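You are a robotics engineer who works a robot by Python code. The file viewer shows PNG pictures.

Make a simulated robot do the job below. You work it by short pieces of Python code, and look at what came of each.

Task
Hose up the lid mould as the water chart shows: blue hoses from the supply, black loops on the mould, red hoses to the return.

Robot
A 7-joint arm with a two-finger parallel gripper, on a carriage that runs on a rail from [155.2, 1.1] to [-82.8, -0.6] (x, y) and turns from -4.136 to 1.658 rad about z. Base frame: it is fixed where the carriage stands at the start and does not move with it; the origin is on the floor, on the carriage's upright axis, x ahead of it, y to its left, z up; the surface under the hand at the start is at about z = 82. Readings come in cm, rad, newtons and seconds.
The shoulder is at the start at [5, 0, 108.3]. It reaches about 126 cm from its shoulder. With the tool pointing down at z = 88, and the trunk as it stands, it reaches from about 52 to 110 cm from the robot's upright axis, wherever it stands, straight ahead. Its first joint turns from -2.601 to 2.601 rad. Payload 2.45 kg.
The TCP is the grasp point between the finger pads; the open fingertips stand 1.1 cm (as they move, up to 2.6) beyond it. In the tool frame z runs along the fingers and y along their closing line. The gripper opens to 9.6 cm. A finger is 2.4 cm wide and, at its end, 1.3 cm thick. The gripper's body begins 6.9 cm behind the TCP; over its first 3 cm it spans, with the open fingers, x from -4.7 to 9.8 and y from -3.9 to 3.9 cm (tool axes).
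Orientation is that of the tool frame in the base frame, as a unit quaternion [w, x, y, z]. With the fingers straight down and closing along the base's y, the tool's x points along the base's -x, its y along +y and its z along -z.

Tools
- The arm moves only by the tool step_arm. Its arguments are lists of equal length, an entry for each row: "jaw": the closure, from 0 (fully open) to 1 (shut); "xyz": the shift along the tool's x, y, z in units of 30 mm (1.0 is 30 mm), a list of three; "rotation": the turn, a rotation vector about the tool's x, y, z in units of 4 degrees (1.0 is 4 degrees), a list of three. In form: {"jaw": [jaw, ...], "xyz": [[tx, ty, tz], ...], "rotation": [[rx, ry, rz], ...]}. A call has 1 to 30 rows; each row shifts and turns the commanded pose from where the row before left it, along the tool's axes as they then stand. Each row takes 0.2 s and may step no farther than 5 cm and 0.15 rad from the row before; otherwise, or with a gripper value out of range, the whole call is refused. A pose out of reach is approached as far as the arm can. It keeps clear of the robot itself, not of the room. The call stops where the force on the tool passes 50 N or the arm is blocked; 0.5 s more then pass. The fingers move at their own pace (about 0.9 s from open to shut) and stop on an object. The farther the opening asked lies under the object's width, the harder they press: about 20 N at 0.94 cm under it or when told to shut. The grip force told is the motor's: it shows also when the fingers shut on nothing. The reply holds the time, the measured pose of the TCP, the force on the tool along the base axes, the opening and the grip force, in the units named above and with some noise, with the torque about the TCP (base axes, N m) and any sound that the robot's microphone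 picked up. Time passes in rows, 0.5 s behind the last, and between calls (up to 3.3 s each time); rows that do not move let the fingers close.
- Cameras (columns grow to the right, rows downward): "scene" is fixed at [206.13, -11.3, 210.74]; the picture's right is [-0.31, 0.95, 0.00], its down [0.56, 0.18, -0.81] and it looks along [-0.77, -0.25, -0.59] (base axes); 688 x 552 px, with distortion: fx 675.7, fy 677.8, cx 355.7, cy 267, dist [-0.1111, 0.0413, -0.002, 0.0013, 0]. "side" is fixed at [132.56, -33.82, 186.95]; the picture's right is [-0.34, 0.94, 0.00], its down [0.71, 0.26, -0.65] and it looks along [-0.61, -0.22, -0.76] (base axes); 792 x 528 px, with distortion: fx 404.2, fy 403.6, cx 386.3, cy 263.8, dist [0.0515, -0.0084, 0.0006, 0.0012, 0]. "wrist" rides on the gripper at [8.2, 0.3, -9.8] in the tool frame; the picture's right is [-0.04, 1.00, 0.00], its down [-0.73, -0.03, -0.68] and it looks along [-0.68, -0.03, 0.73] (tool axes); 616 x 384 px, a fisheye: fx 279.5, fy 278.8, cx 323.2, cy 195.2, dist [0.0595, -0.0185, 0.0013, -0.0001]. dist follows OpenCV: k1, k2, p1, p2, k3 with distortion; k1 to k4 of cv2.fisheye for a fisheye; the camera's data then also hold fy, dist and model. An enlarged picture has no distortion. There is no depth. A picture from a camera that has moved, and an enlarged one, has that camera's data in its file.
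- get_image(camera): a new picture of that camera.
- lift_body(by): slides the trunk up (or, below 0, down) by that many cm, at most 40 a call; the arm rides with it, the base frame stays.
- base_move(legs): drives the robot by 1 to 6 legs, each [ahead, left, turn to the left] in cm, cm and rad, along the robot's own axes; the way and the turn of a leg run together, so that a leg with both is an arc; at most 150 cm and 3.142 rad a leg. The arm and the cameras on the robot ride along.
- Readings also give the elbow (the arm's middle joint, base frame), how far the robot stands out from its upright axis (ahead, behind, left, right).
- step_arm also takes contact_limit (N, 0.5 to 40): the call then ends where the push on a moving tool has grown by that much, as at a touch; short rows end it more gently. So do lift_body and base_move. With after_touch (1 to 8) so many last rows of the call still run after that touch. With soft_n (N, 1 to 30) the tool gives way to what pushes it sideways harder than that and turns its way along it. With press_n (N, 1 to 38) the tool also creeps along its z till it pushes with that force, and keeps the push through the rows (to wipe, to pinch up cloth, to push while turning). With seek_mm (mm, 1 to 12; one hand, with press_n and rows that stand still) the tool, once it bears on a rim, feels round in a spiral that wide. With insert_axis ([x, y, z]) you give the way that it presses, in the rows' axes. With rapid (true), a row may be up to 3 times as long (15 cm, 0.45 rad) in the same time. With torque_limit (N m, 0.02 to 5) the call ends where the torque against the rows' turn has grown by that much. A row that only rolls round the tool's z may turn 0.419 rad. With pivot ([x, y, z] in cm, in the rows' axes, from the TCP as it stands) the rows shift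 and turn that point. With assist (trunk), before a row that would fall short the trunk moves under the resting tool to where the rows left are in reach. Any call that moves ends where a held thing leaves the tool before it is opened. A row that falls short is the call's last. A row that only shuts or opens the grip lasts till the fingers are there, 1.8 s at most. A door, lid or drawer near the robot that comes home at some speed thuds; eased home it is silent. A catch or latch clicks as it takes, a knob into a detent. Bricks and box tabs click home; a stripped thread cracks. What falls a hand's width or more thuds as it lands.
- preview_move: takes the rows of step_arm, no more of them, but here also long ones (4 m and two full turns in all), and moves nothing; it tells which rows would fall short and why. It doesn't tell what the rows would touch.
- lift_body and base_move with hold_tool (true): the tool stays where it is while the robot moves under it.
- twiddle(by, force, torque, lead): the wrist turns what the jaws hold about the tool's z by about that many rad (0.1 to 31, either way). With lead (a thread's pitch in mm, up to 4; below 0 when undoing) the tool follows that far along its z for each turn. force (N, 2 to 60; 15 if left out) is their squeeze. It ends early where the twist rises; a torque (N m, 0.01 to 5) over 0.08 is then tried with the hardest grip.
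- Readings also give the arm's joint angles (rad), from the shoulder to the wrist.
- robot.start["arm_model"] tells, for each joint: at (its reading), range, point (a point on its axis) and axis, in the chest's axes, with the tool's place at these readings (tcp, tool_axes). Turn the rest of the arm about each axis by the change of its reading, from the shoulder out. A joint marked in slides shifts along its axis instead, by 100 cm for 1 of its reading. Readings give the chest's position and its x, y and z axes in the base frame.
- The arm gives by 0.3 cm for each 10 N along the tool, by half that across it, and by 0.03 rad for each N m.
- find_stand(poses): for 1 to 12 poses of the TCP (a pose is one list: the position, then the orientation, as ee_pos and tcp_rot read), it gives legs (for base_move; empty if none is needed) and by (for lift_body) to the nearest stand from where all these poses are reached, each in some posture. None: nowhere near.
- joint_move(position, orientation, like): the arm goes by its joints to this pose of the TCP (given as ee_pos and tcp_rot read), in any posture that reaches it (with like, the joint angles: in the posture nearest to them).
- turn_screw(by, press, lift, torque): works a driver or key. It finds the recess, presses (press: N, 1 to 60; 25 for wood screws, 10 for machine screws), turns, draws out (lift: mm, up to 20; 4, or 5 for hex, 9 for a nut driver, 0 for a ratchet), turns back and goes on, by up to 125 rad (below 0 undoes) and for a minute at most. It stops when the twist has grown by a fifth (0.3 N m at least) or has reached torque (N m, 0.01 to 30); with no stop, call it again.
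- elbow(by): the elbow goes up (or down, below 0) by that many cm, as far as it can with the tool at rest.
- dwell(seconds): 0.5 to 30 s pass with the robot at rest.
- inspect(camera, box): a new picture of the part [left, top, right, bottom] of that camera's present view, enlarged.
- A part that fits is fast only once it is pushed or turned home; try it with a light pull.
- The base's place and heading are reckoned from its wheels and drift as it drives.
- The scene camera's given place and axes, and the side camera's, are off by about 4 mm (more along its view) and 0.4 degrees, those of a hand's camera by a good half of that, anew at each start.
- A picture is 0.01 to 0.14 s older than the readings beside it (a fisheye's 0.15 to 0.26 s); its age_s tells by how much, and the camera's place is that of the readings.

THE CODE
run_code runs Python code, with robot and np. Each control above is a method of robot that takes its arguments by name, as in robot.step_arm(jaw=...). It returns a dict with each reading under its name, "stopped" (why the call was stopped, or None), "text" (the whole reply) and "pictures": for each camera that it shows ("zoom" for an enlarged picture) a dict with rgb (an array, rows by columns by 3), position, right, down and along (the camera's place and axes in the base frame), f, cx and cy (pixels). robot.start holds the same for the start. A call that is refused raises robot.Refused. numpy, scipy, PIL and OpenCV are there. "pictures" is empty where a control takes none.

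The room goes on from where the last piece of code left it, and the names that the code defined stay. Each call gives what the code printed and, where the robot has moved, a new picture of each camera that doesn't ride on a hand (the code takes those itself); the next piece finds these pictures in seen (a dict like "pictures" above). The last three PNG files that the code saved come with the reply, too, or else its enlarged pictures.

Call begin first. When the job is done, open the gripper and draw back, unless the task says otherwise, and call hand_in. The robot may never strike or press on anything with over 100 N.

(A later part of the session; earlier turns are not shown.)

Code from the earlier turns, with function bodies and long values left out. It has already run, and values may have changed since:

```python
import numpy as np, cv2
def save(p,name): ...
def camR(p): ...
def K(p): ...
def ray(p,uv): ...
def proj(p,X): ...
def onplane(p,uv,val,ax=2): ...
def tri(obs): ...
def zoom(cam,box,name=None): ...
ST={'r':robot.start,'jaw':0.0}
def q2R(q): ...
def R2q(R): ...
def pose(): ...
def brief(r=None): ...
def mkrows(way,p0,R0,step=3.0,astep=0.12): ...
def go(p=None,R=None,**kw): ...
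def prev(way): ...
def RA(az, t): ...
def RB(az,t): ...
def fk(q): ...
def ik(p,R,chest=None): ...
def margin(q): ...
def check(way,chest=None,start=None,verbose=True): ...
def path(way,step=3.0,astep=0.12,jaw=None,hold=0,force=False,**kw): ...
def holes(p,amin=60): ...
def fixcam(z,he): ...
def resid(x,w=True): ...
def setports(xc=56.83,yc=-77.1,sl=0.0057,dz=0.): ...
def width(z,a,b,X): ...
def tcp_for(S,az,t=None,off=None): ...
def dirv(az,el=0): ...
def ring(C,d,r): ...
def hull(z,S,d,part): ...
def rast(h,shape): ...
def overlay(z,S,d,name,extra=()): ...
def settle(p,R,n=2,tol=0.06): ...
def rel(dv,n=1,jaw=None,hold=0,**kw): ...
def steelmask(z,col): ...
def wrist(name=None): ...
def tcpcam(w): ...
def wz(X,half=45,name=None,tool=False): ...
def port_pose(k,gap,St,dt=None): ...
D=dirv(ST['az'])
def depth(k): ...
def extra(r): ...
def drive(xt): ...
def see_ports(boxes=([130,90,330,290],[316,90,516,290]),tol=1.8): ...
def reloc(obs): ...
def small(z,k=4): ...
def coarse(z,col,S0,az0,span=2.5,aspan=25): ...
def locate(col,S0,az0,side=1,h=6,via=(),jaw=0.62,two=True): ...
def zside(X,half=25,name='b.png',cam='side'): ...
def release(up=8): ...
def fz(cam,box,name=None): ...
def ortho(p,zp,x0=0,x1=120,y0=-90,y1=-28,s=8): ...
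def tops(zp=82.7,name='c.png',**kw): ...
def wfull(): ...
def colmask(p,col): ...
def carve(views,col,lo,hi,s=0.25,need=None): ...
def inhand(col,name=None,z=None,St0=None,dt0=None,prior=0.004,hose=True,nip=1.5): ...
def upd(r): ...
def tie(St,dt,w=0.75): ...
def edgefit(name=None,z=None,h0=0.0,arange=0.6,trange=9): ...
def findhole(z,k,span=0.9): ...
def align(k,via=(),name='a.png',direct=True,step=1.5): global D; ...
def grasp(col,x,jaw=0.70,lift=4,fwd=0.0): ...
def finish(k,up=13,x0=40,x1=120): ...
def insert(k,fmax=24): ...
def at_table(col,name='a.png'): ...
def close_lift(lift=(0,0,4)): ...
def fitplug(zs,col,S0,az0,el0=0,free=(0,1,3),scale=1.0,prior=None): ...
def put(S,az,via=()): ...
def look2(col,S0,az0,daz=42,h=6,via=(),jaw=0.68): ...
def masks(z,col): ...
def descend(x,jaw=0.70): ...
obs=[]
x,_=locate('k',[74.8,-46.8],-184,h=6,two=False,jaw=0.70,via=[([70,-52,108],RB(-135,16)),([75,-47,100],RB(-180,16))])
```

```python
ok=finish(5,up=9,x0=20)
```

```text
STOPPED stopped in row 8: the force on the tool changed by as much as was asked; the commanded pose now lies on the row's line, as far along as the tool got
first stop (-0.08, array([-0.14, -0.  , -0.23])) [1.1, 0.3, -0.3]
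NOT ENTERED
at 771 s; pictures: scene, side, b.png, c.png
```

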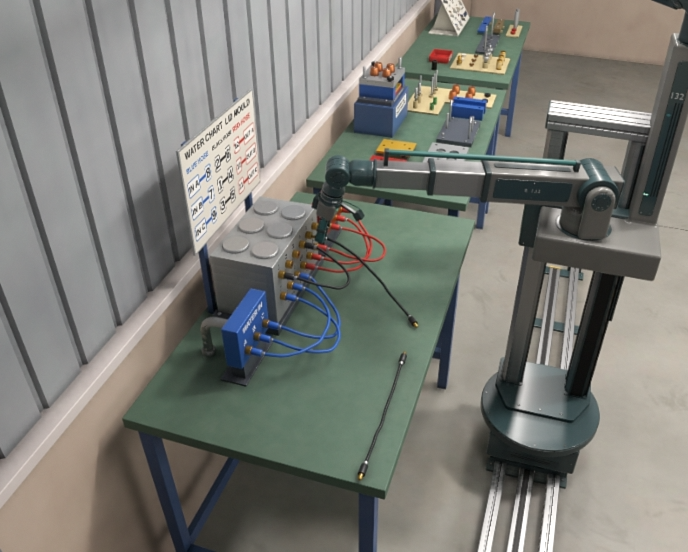

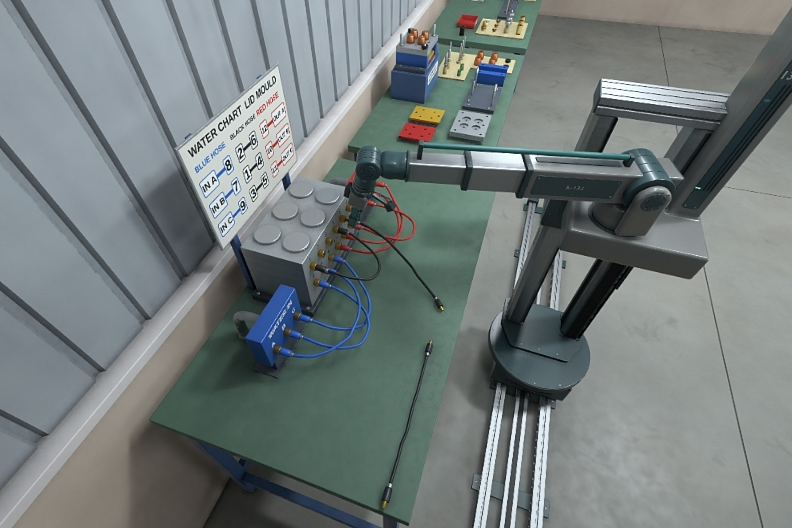

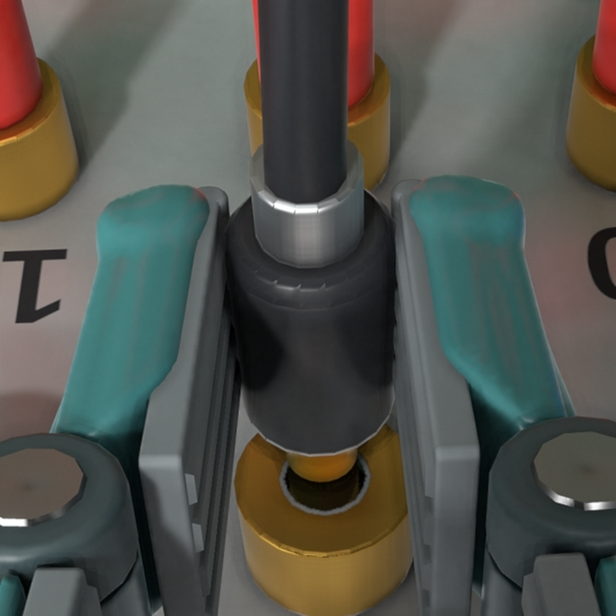

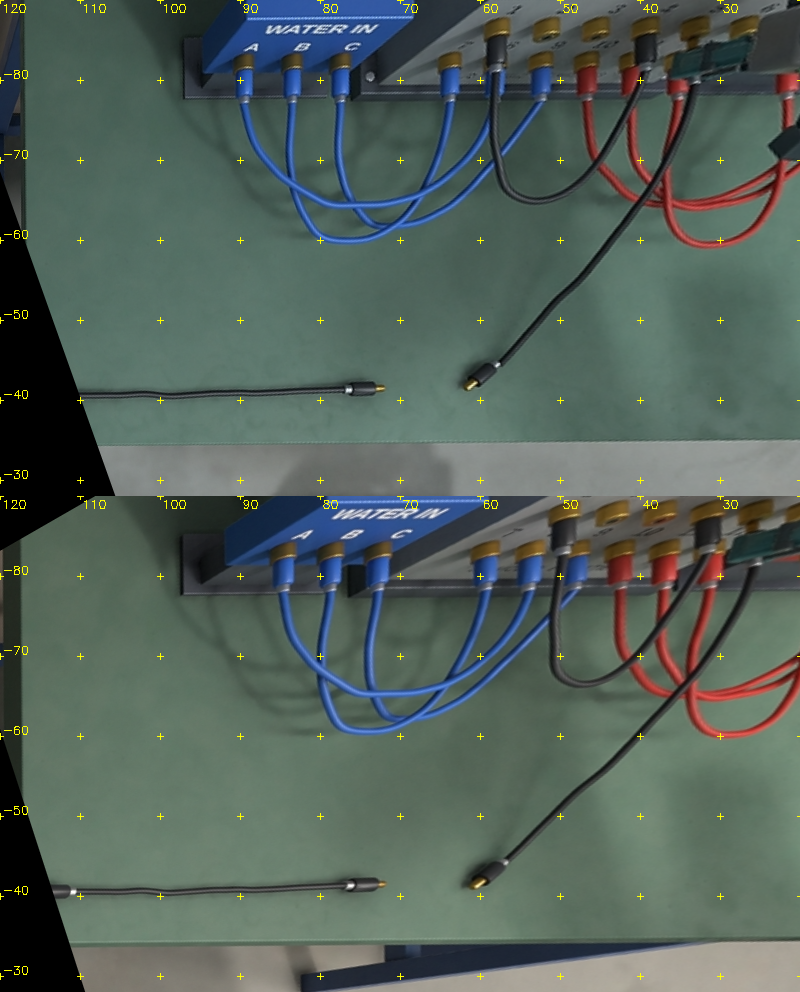

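```python
rel(-D*0.6,hold=1); ST['al']=(5,0.65,np.array([0.03,0,0.30]))
ok=finish(5,up=9,x0=20)
```

```text
STOPPED stopped in row 11: the force on the tool changed by as much as was asked; the commanded pose now lies on the row's line, as far along as the tool got
first stop (0.39, array([0.05, 0.  , 0.05])) [-0.2, -0.2, 0.4]
0.39 [-0.3, 4.03, -0.37]  | 0.5 [0.62, 4.74, -0.52]  | 0.69 [-0.43, 4.57, -0.61]  | 0.7 [0.09, 7.06, -0.6]  | 0.79 [-0.23, 9.6, -0.68]  | 0.71 [0.22, 11.98, -0.89]  | 0.76 [-0.02, 14.41, 0.96]  | 1.03 [0.16, 13.71, -0.81] ['heard: snap'] | 1.2 [-0.51, 12.65, -1.44]  | 1.21 [-0.77, 16.37, -0.94]  | 
pull 4.2 N depth 1.27 was 1.21 [] HOLDS
t 789.2 pos [49.02, -69.41, 110.48] F [0.7, 0.6, 0.0] T [0.0, 0.01, 0.02] w 2.91 g 0.1 q [1.25, 1.766, 0.115, 0.115, -0.077, -1.531, 0.321] stop None {}
at 789 s; pictures: scene, side, b.png, c.png
```

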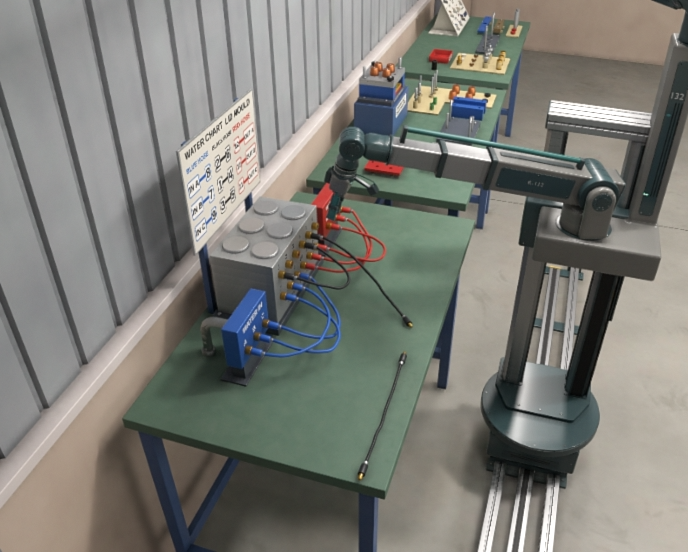

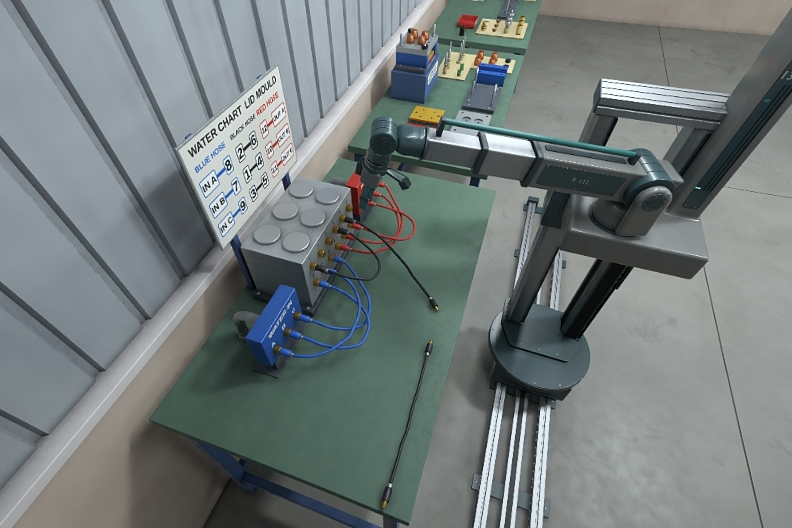

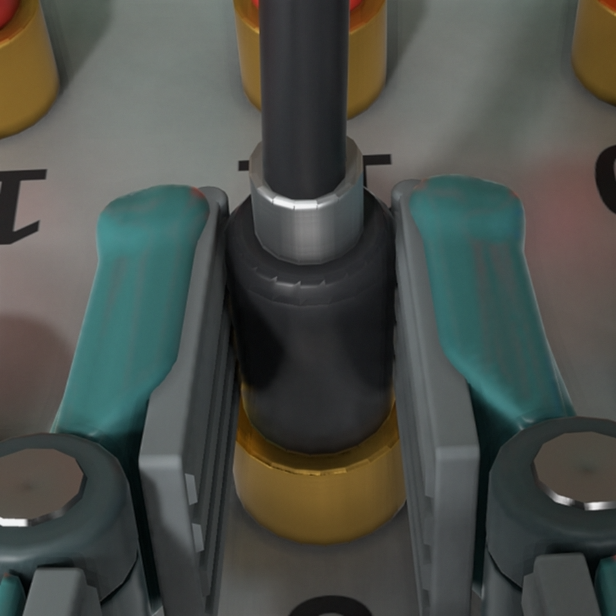

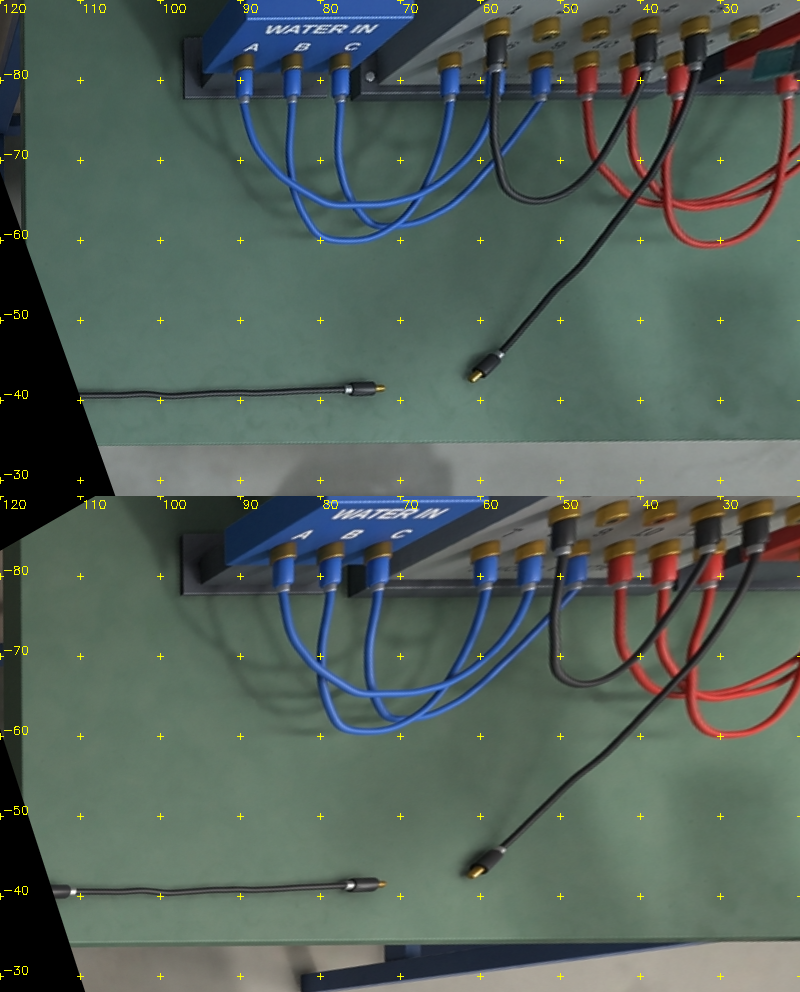

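```python
pm=ST['pm']; setports(pm[0],pm[1]+0.2,pm[2],pm[3])
x,x5=look2('k',[59,-44.4],42,daz=-42,via=[([55,-56,110],RB(-45,16)),([57,-45,102],RB(-5,16))])
descend(x); e,d=at_table('k','b.png'); zside(x[:3]+[0,-5,5],40,'c.png');
```

```text
t 793.4 pos [56.62, -44.4, 91.4] F [-0.8, -0.2, -0.3] T [0.0, -0.01, 0.0] w 3.06 g 0.0 q [1.091, 1.454, 0.024, 0.024, 0.251, -1.326, -1.129] stop None {}
t 795.7 pos [58.56, -44.94, 90.86] F [-0.4, -0.3, 0.1] T [-0.02, 0.02, -0.02] w 3.06 g 0.1 q [1.072, 1.456, 0.054, 0.054, 0.265, -1.538, -1.874] stop None {}
flat [ 59.088 -44.165  82.7    44.093   0.   ] -5.37
free [ 58.982 -44.302  82.908  44.205   0.296] -10.82
single view with tilt [ 59.046 -44.316  82.908  44.727  -0.82 ]
single view with tilt [ 58.966 -44.302  82.908  44.523  -0.185]
STOPPED stopped in row 11: the force on the tool changed by as much as was asked; the commanded pose now lies on the row's line, as far along as the tool got
touch z 84.96 plan 84.85 [1.0, -0.6, 0.1]
offset: along 0.09 across -0.12 daz 1.5 cost -3.37
at 802 s; pictures: scene, side, a.png, b.png, c.png
```

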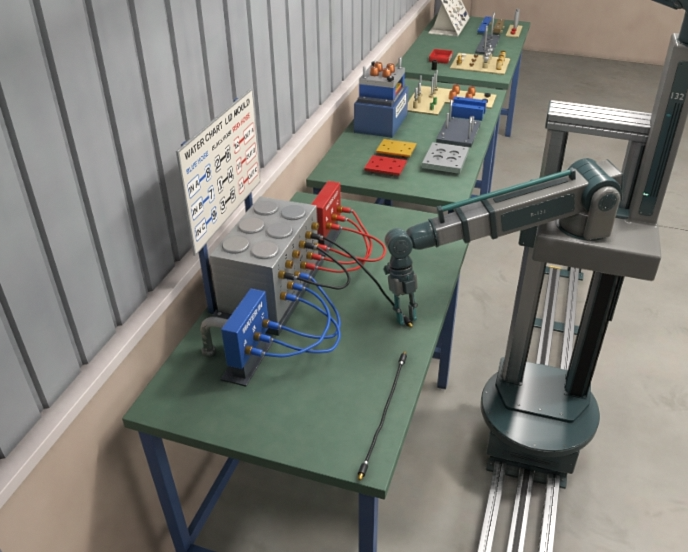

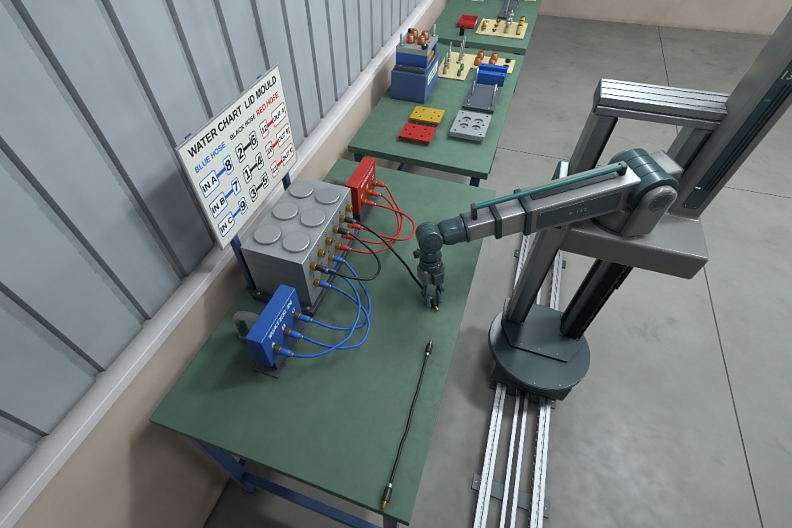

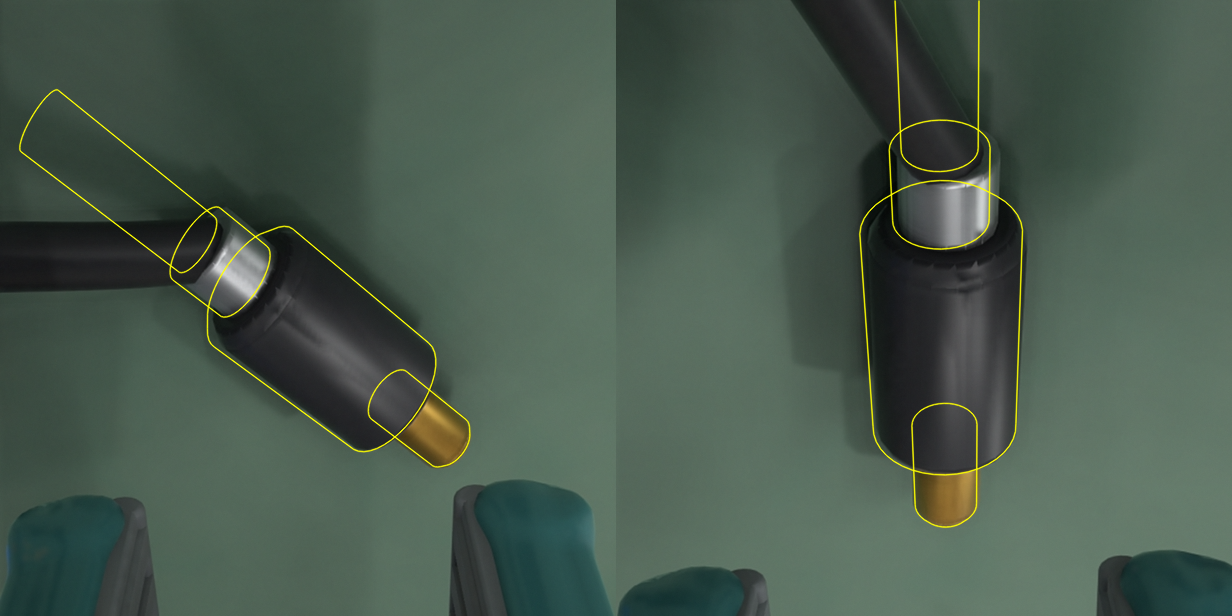

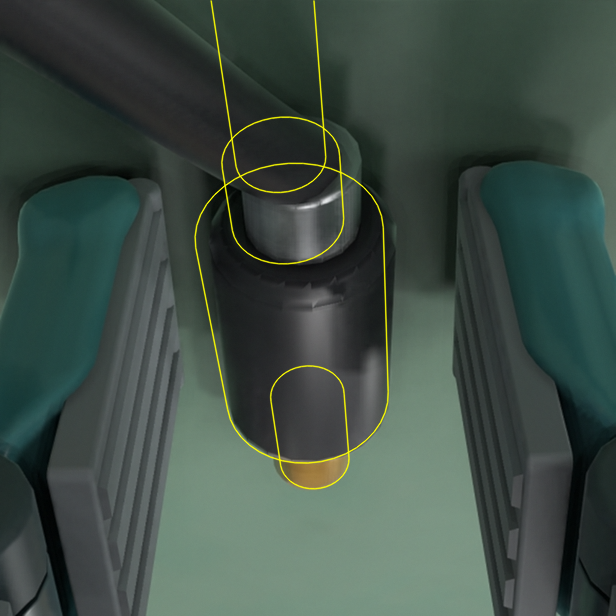

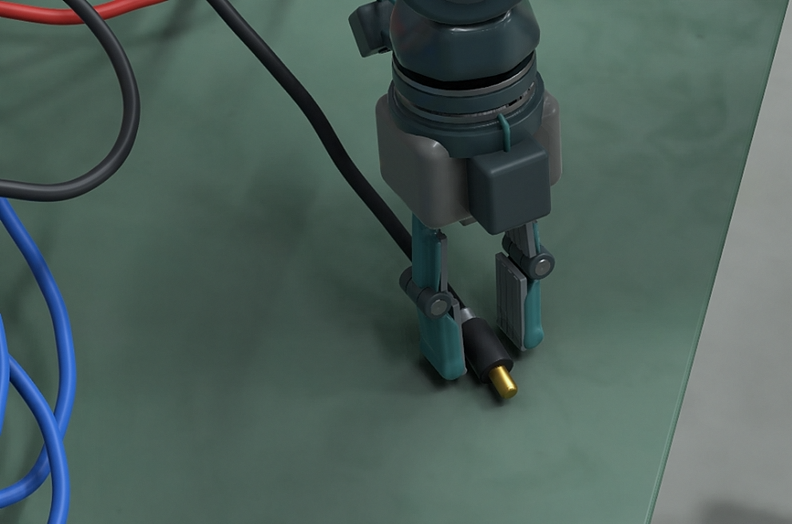

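```python
St,dt=close_lift((0,-0.5,4))
path([tcp_for([60.5,-47,96],35),tcp_for([64,-53,103],0),tcp_for([63.5,-62,104],-45),tcp_for([59.5,-69,102],-88)],step=1.3,astep=0.08,hold=4)
St,dt=edgefit('b.png')
align(3); zside([58,-65,95],45,'c.png');
```

```text
grip 1.79 20.0 [-0.31, -0.21, 0.27] []
lifted 1.79 [0.18, 0.83, 0.29] []
edgefit a 0.06 tilt 16.0 [1.699 1.981 1.548] [-0.351  0.05   2.339]
edgefit a 0.06 tilt 15.5 [1.622 2.286 0.848] [-0.351  0.05   2.339]
t 815.2 pos [59.48, -70.56, 101.35] F [0.4, 0.0, -0.5] T [0.0, -0.03, 0.01] w 1.79 g 19.5 q [1.115, 1.627, 0.133, 0.133, -0.126, -1.372, 0.466] stop None {}
3 hole [ 59.46  -76.942  99.403] q 50 model [ 59.51  -76.942  99.353] gap 2.44 lateral [-0.065 -0.     0.185]
at 815 s; pictures: scene, side, b.png, a.png, c.png
```

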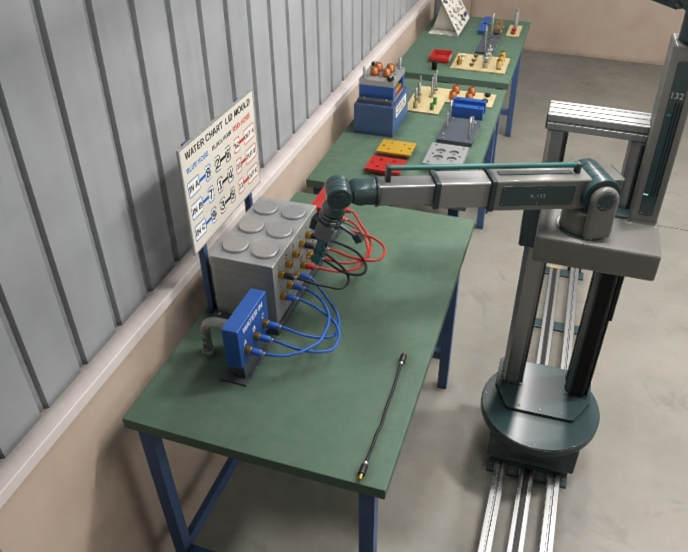

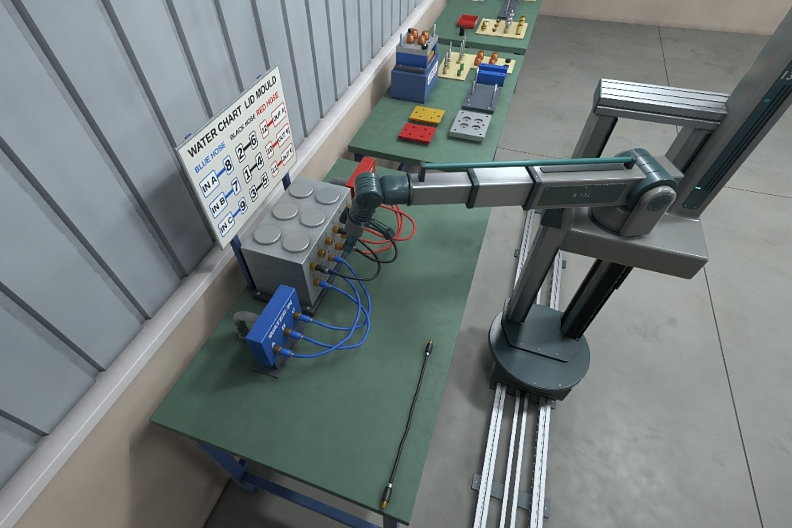

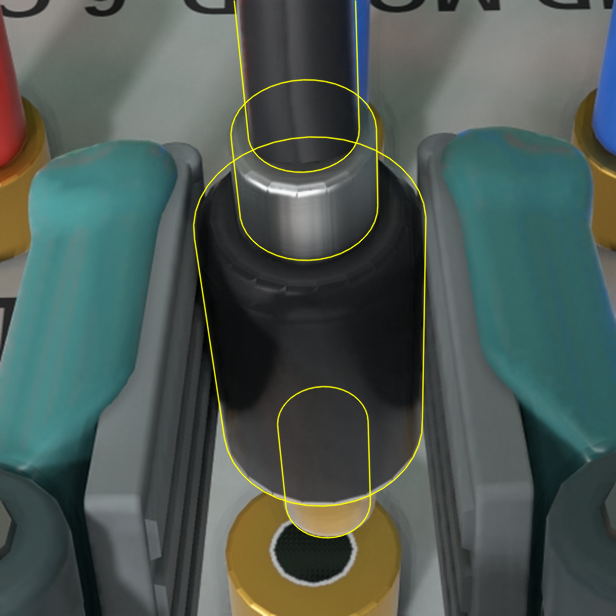

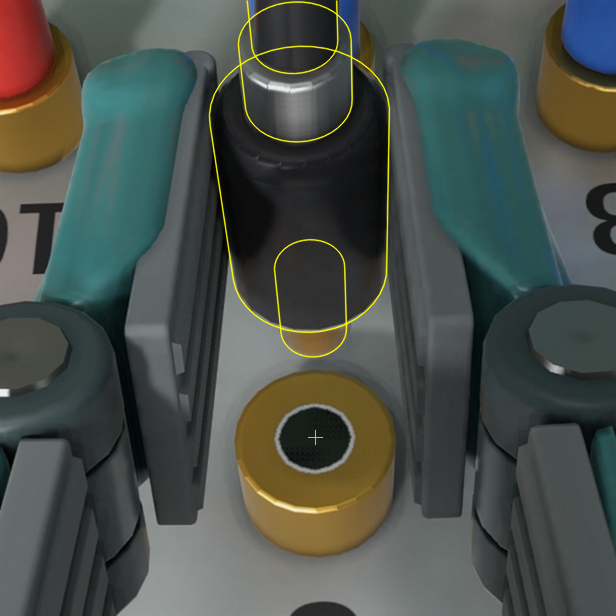

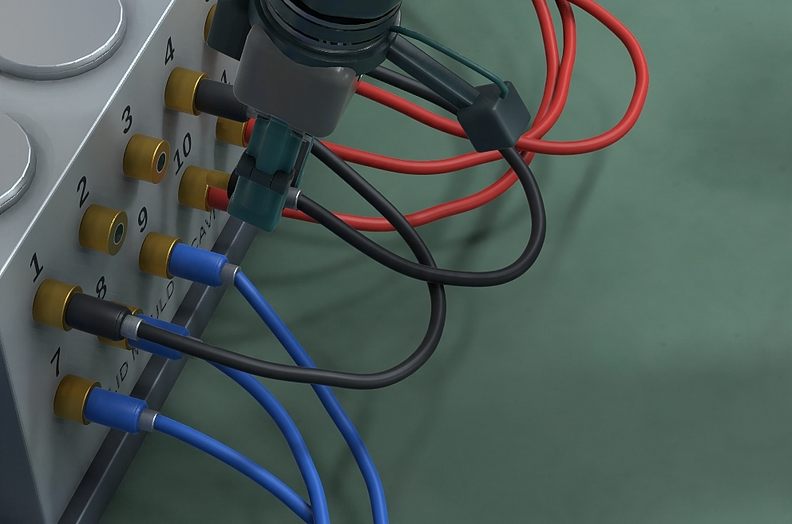

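```python
ok=finish(3,up=9,x0=20)
```

```text
first stop (0.61, array([ 0.03,  0.  , -0.04])) [0.5, 4.5, 0.1]
0.77 [0.28, 5.29, -0.09]  | 0.81 [0.24, 4.29, -0.69]  | 0.86 [0.25, 5.74, -0.21]  | 0.94 [0.44, 9.76, 0.97]  | 0.98 [0.8, 11.38, -0.51]  | 1.07 [-0.06, 13.4, 0.97]  | 1.09 [-0.09, 15.52, -0.23]  | 1.4 [0.21, 12.49, -1.15] ['heard: snap'] | 1.6 [0.15, 14.21, -0.77]  | 1.63 [0.31, 16.32, -1.14]  | 
pull 4.9 N depth 1.62 was 1.63 [] HOLDS
t 833.0 pos [59.31, -69.24, 110.43] F [0.0, -0.5, 0.4] T [0.0, -0.01, 0.01] w 2.87 g 0.0 q [1.107, 1.754, 0.131, 0.131, -0.126, -1.497, 0.457] stop None {}
at 833 s; pictures: scene, side, b.png, c.png
```

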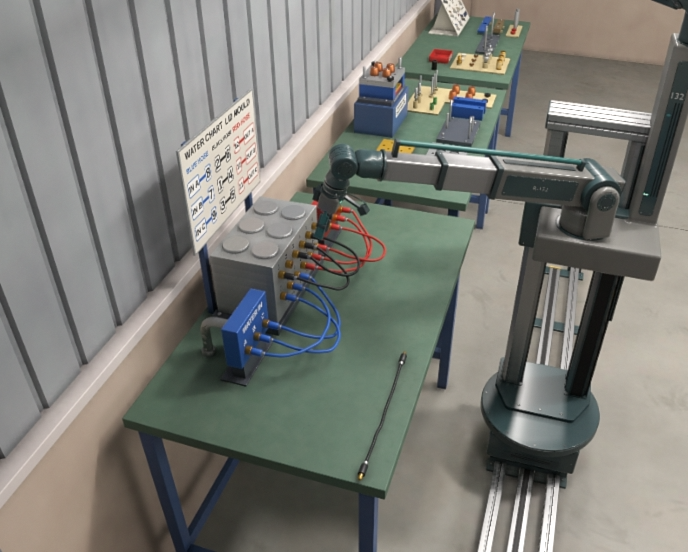

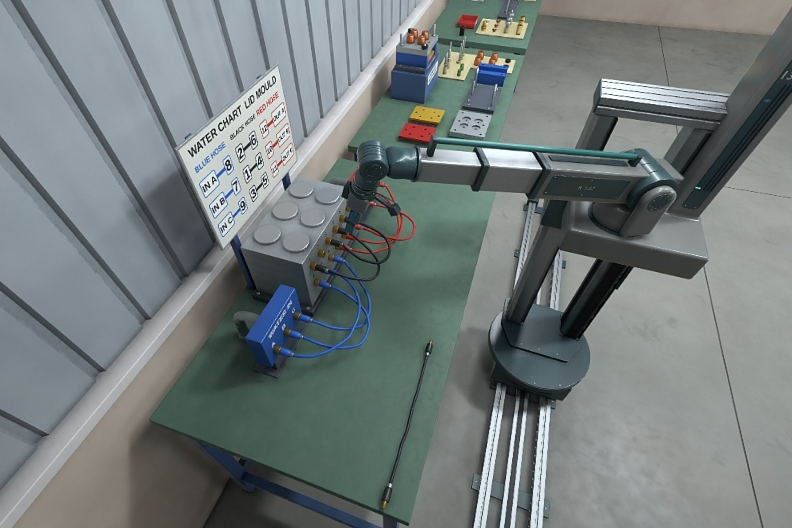

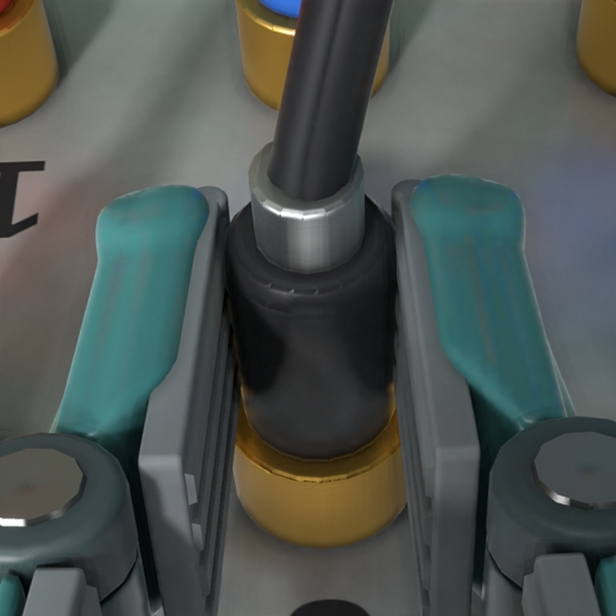

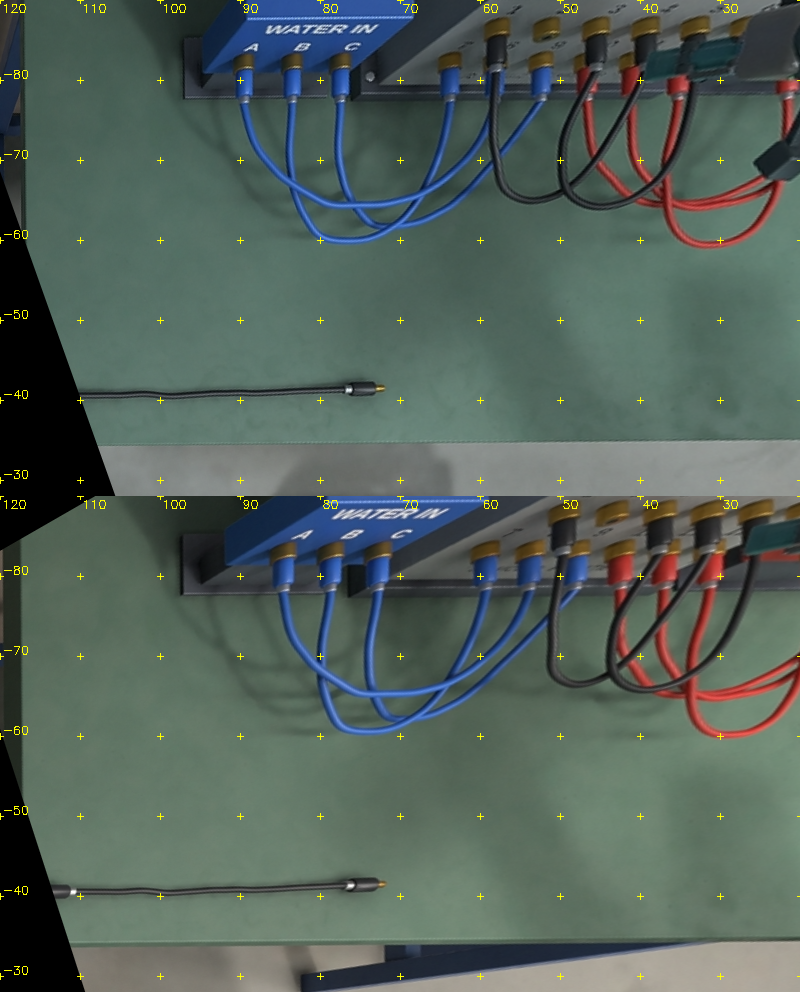

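```python
x,_=locate('k',[74.7,-41.3],-178,h=6,two=False,jaw=0.70,via=[([70,-50,108],RB(-135,16)),([75,-42,100],RB(-175,16))])
St,dt=grasp('k',x)
path([tcp_for([69,-48,95],-175),tcp_for([55,-53,100],-172),tcp_for([45,-58,103],-148),tcp_for([43.8,-65,103],-112),tcp_for([43.8,-69,101.5],-90)],step=1.3,astep=0.08,hold=4)
St,dt=edgefit('b.png')
align(6); A,B=tops(x0=20)
```

```text
flat [  74.685  -41.525   82.7   -177.579    0.   ] -5.20
STOPPED stopped in row 12: the force on the tool changed by as much as was asked; the commanded pose now lies on the row's line, as far along as the tool got
touch z 84.84 plan 84.85 [-0.7, 0.1, 1.4]
offset at table: along -0.06 across -0.10 daz -0.9 cost -2.28
grip 1.8 19.7 [0.01, -0.26, 0.15] []
lifted 1.8 [0.0, -0.26, 0.06] []
edgefit a 0.00 tilt 15.5 [1.667 1.905 1.267] [-0.293  0.05   2.322]
edgefit a 0.03 tilt 15.5 [1.379 1.885 0.926] [-0.322  0.05   2.331]
t 858.5 pos [43.74, -70.76, 101.62] F [0.9, 0.8, -0.9] T [-0.04, -0.03, 0.01] w 1.8 g 19.8 q [1.326, 1.635, 0.105, 0.105, -0.063, -1.363, 0.244] stop None {}
6 hole [ 43.9   -77.038  99.533] q 50 model [ 43.91  -77.038  99.353] gap 2.51 lateral [-0.084 -0.001 -0.008]
at 859 s; pictures: scene, side, b.png, a.png, c.png
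```

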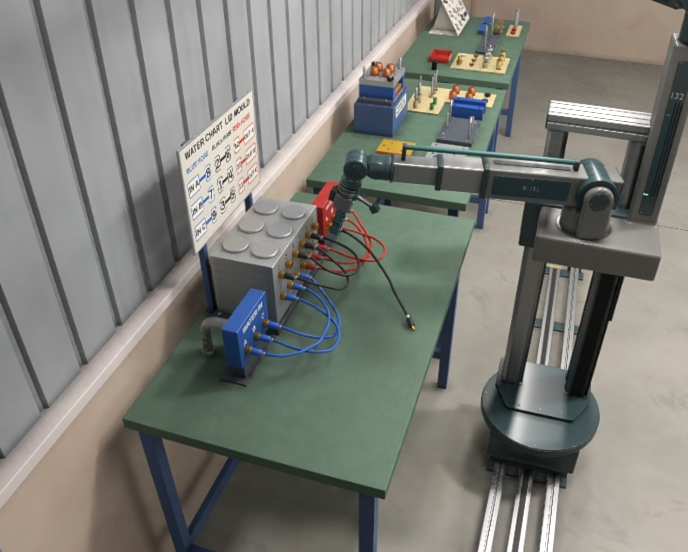

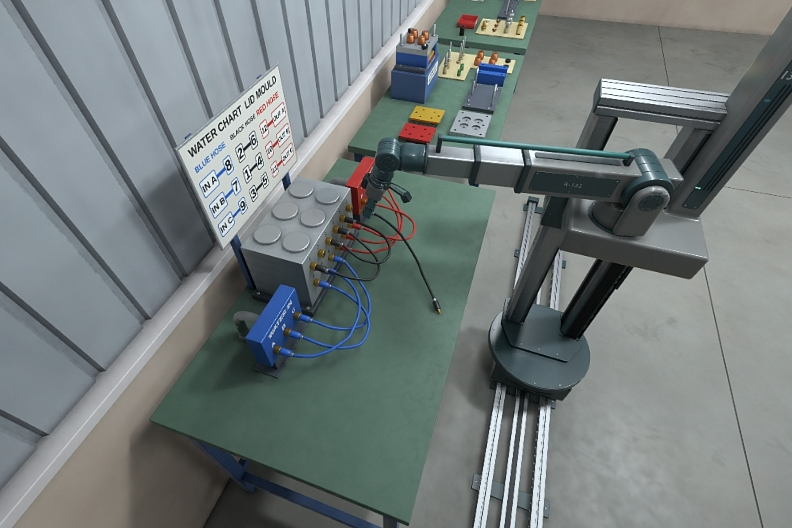

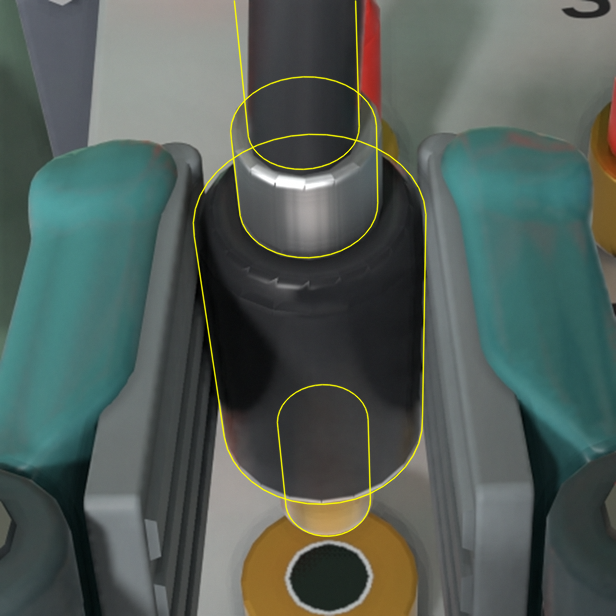

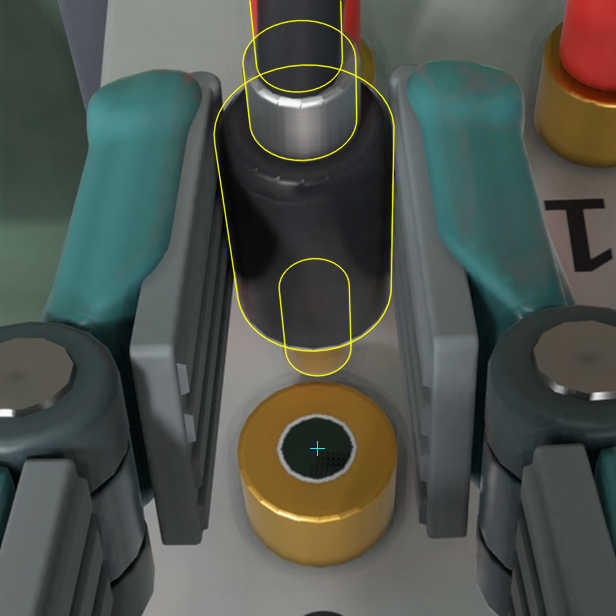

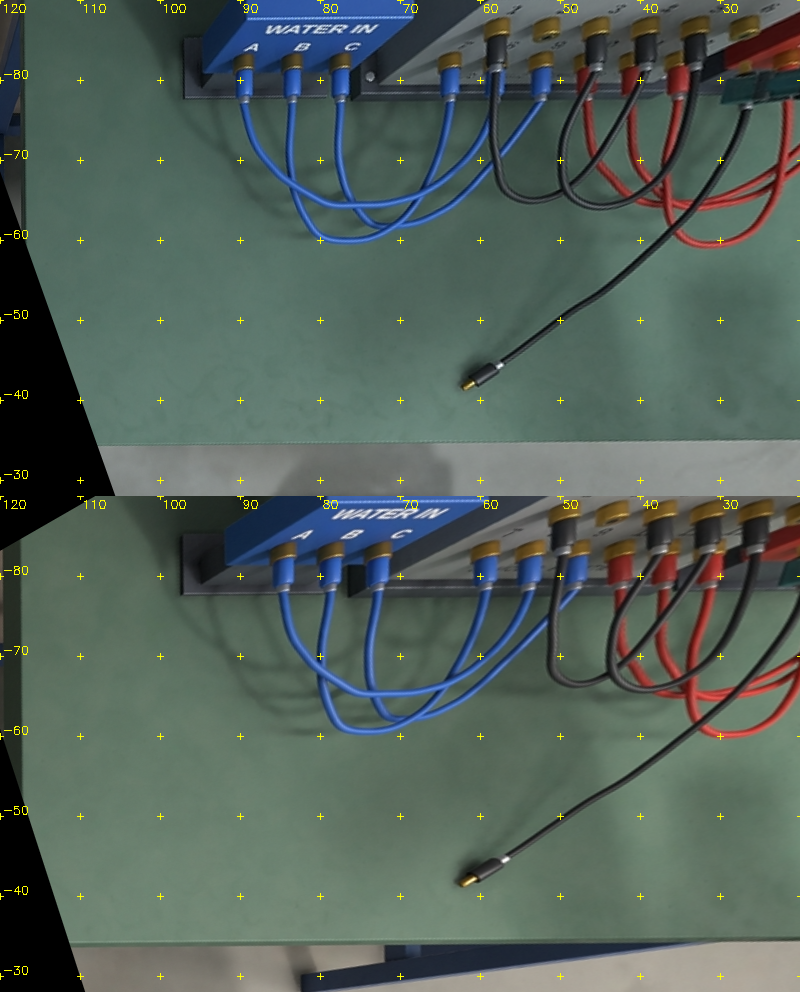

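```python
ok=finish(6,up=9,x0=20)
```

```text
STOPPED stopped in row 12: the force on the tool changed by as much as was asked; the commanded pose now lies on the row's line, as far along as the tool got
first stop (0.51, array([-0.11, -0.  , -0.04])) [-0.6, 1.4, -1.0]
0.51 [-1.11, 4.26, -0.66]  | 0.71 [-0.46, 4.69, -0.58]  | 0.92 [-0.71, 4.68, -0.68]  | 0.96 [-0.85, 7.65, -0.61]  | 1.02 [-1.48, 9.94, -0.81]  | 1.15 [-0.21, 12.55, -0.63]  | 1.18 [-0.63, 13.48, -1.3]  | 1.16 [-1.0, 15.99, -1.72]  | 1.57 [-0.65, 12.58, -1.01] ['heard: snap'] | 1.59 [-0.92, 14.94, -1.34]  | 1.61 [-1.19, 17.35, -1.38]  | 
pull 4.7 N depth 1.6 was 1.61 [] HOLDS
t 878.5 pos [43.71, -69.63, 110.46] F [-0.6, 0.2, 0.2] T [0.01, 0.0, 0.01] w 2.86 g 0.0 q [1.323, 1.768, 0.106, 0.106, -0.063, -1.501, 0.243] stop None {}
at 879 s; pictures: scene, side, b.png, c.png
```

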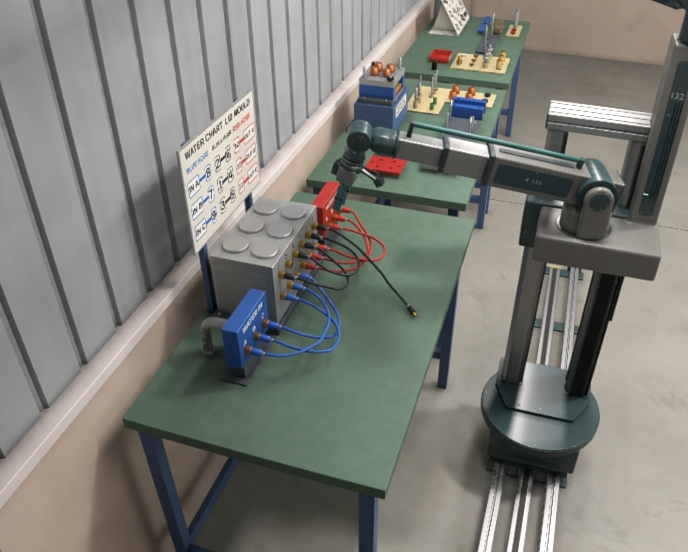

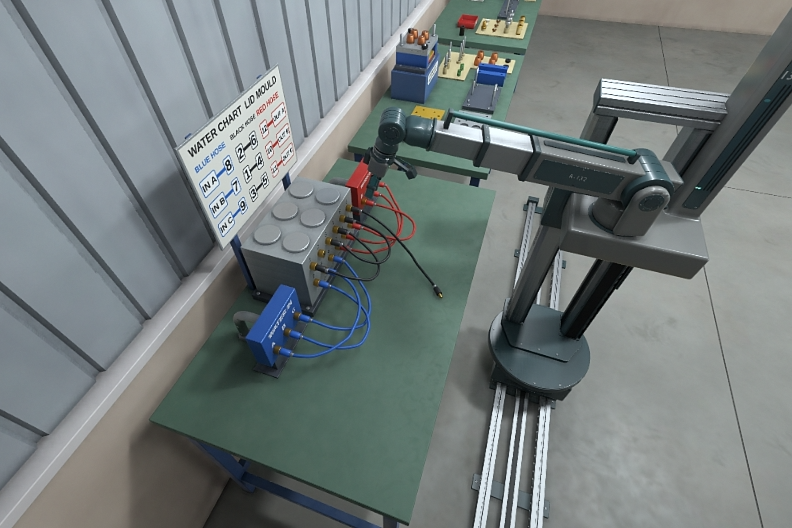

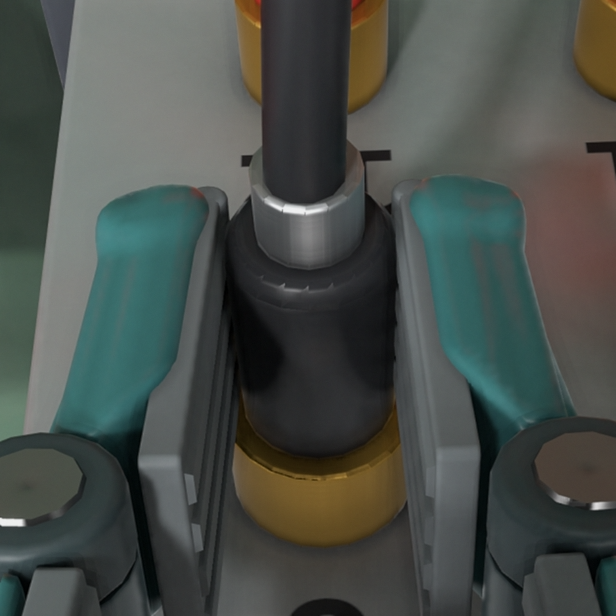

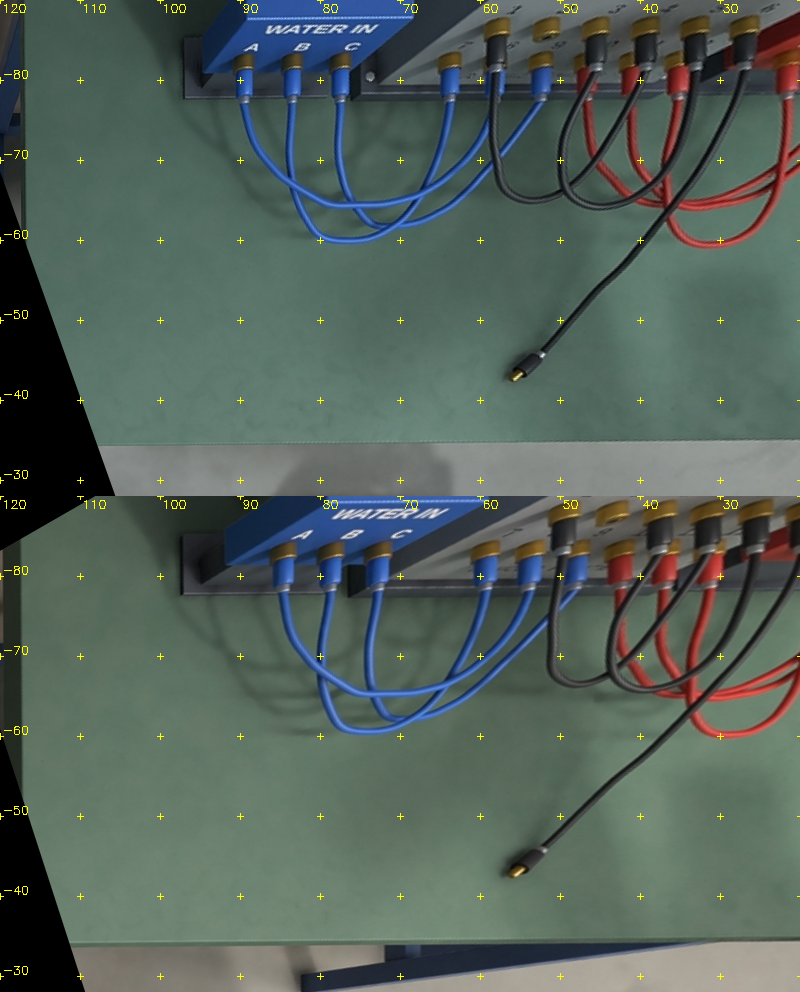

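```python
x,x5=look2('k',[53.8,-44.4],42,daz=-38,via=[([50,-56,110],RB(-45,16)),([53,-46,102],RB(0,16))])
descend(x); e,d=at_table('k','b.png');
```

```text
t 883.0 pos [51.35, -44.2, 91.36] F [0.7, 0.2, -0.6] T [0.01, 0.01, -0.01] w 3.04 g 0.0 q [1.19, 1.449, 0.014, 0.014, 0.269, -1.363, -1.302] stop None {}
t 885.1 pos [53.43, -45.11, 90.71] F [-1.0, 0.0, -0.1] T [0.02, -0.02, -0.03] w 3.04 g 0.1 q [1.159, 1.45, 0.042, 0.042, 0.264, -1.553, -1.927] stop None {}
flat [ 54.019 -44.163  82.7    42.806   0.   ] -5.19
free [ 53.782 -44.431  83.002  43.436  -0.514] -10.48
single view with tilt [ 53.778 -44.46   83.002  43.367  -1.416]
single view with tilt [ 53.828 -44.356  83.002  42.92   -0.669]
STOPPED stopped in row 10: the force on the tool changed by as much as was asked; the commanded pose now lies on the row's line, as far along as the tool got
touch z 84.79 plan 84.85 [0.1, -0.6, 1.0]
offset: along 0.08 across 0.05 daz 1.4 cost -3.09
at 891 s; pictures: scene, side, a.png, b.png
```

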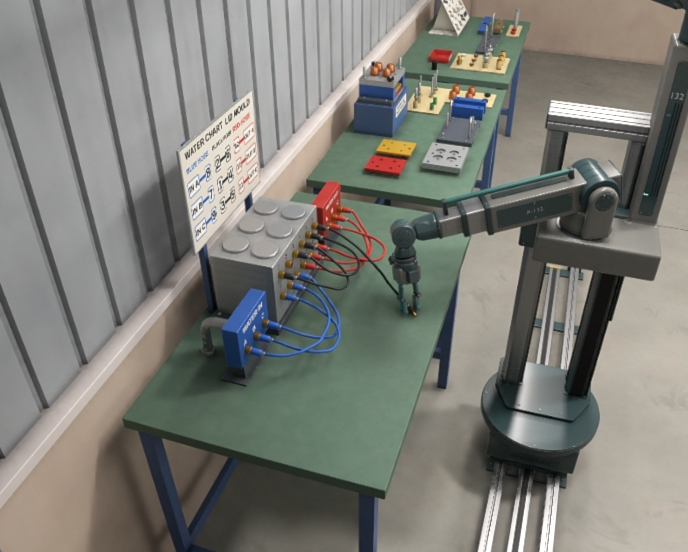

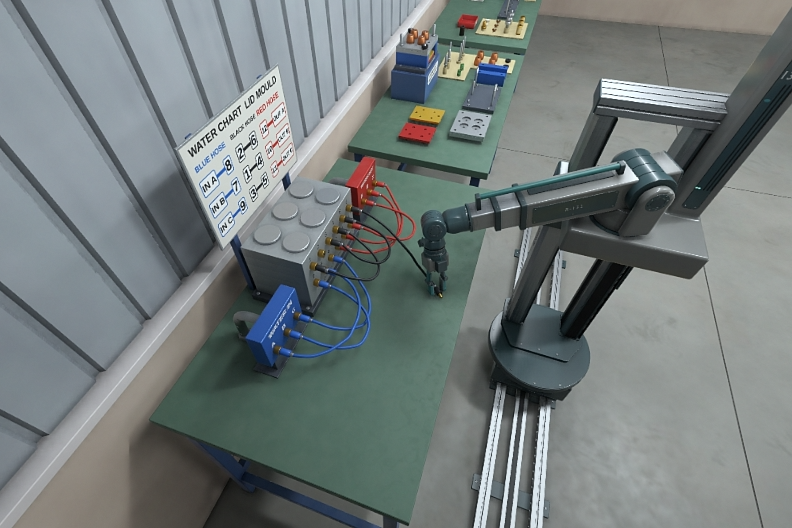

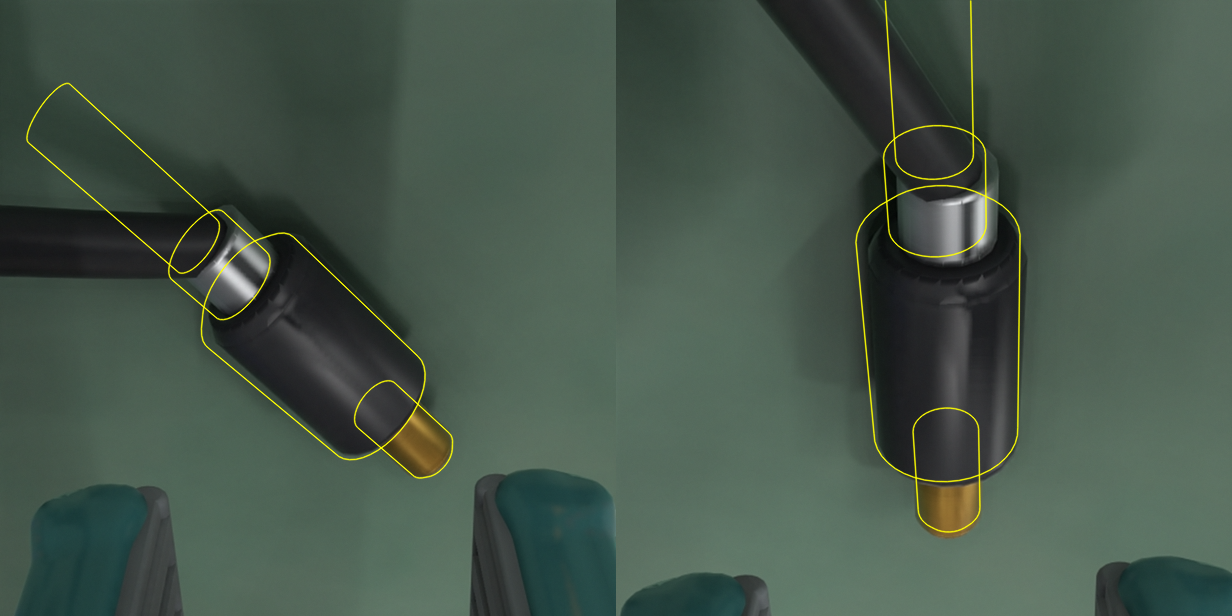

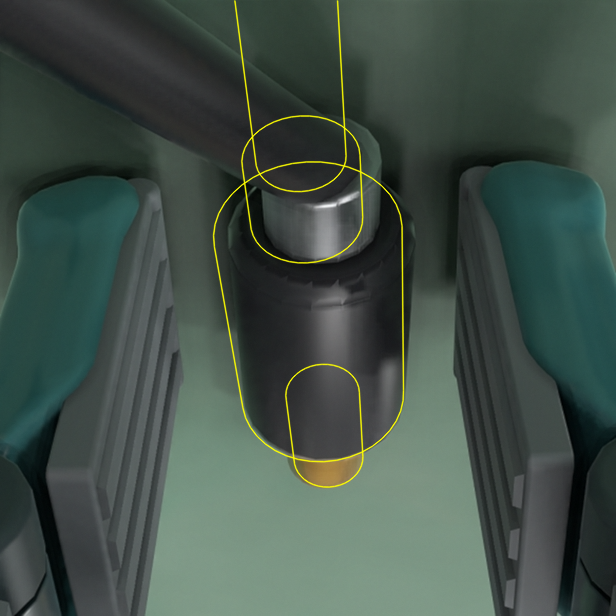

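```python
St,dt=close_lift((0,-0.5,4))
path([tcp_for([55,-46.5,97],35),tcp_for([61,-52,105],5),tcp_for([66,-61,106],-45),tcp_for([64.7,-69,102.3],-88)],step=1.3,astep=0.08,hold=4)
St,dt=edgefit('b.png')
align(2); zside([58,-65,95],45,'c.png');
```

```text
grip 1.74 19.6 [0.12, 0.13, -0.06] []
lifted 1.74 [0.18, 0.13, -0.26] []
edgefit a 0.06 tilt 15.5 [1.761 1.974 1.406] [-0.351  0.05   2.339]
edgefit a 0.09 tilt 15.5 [1.755 2.024 0.821] [-0.38   0.05   2.347]
t 904.8 pos [64.58, -70.56, 101.39] F [0.0, -0.2, -0.8] T [0.01, -0.06, 0.02] w 1.74 g 19.6 q [1.052, 1.625, 0.145, 0.145, -0.143, -1.384, 0.531] stop None {}
2 hole [ 64.67  -76.91   99.473] q 50 model [ 64.71  -76.91   99.353] gap 2.34 lateral [-0.024 -0.     0.235]
at 905 s; pictures: scene, side, b.png, a.png, c.png
```

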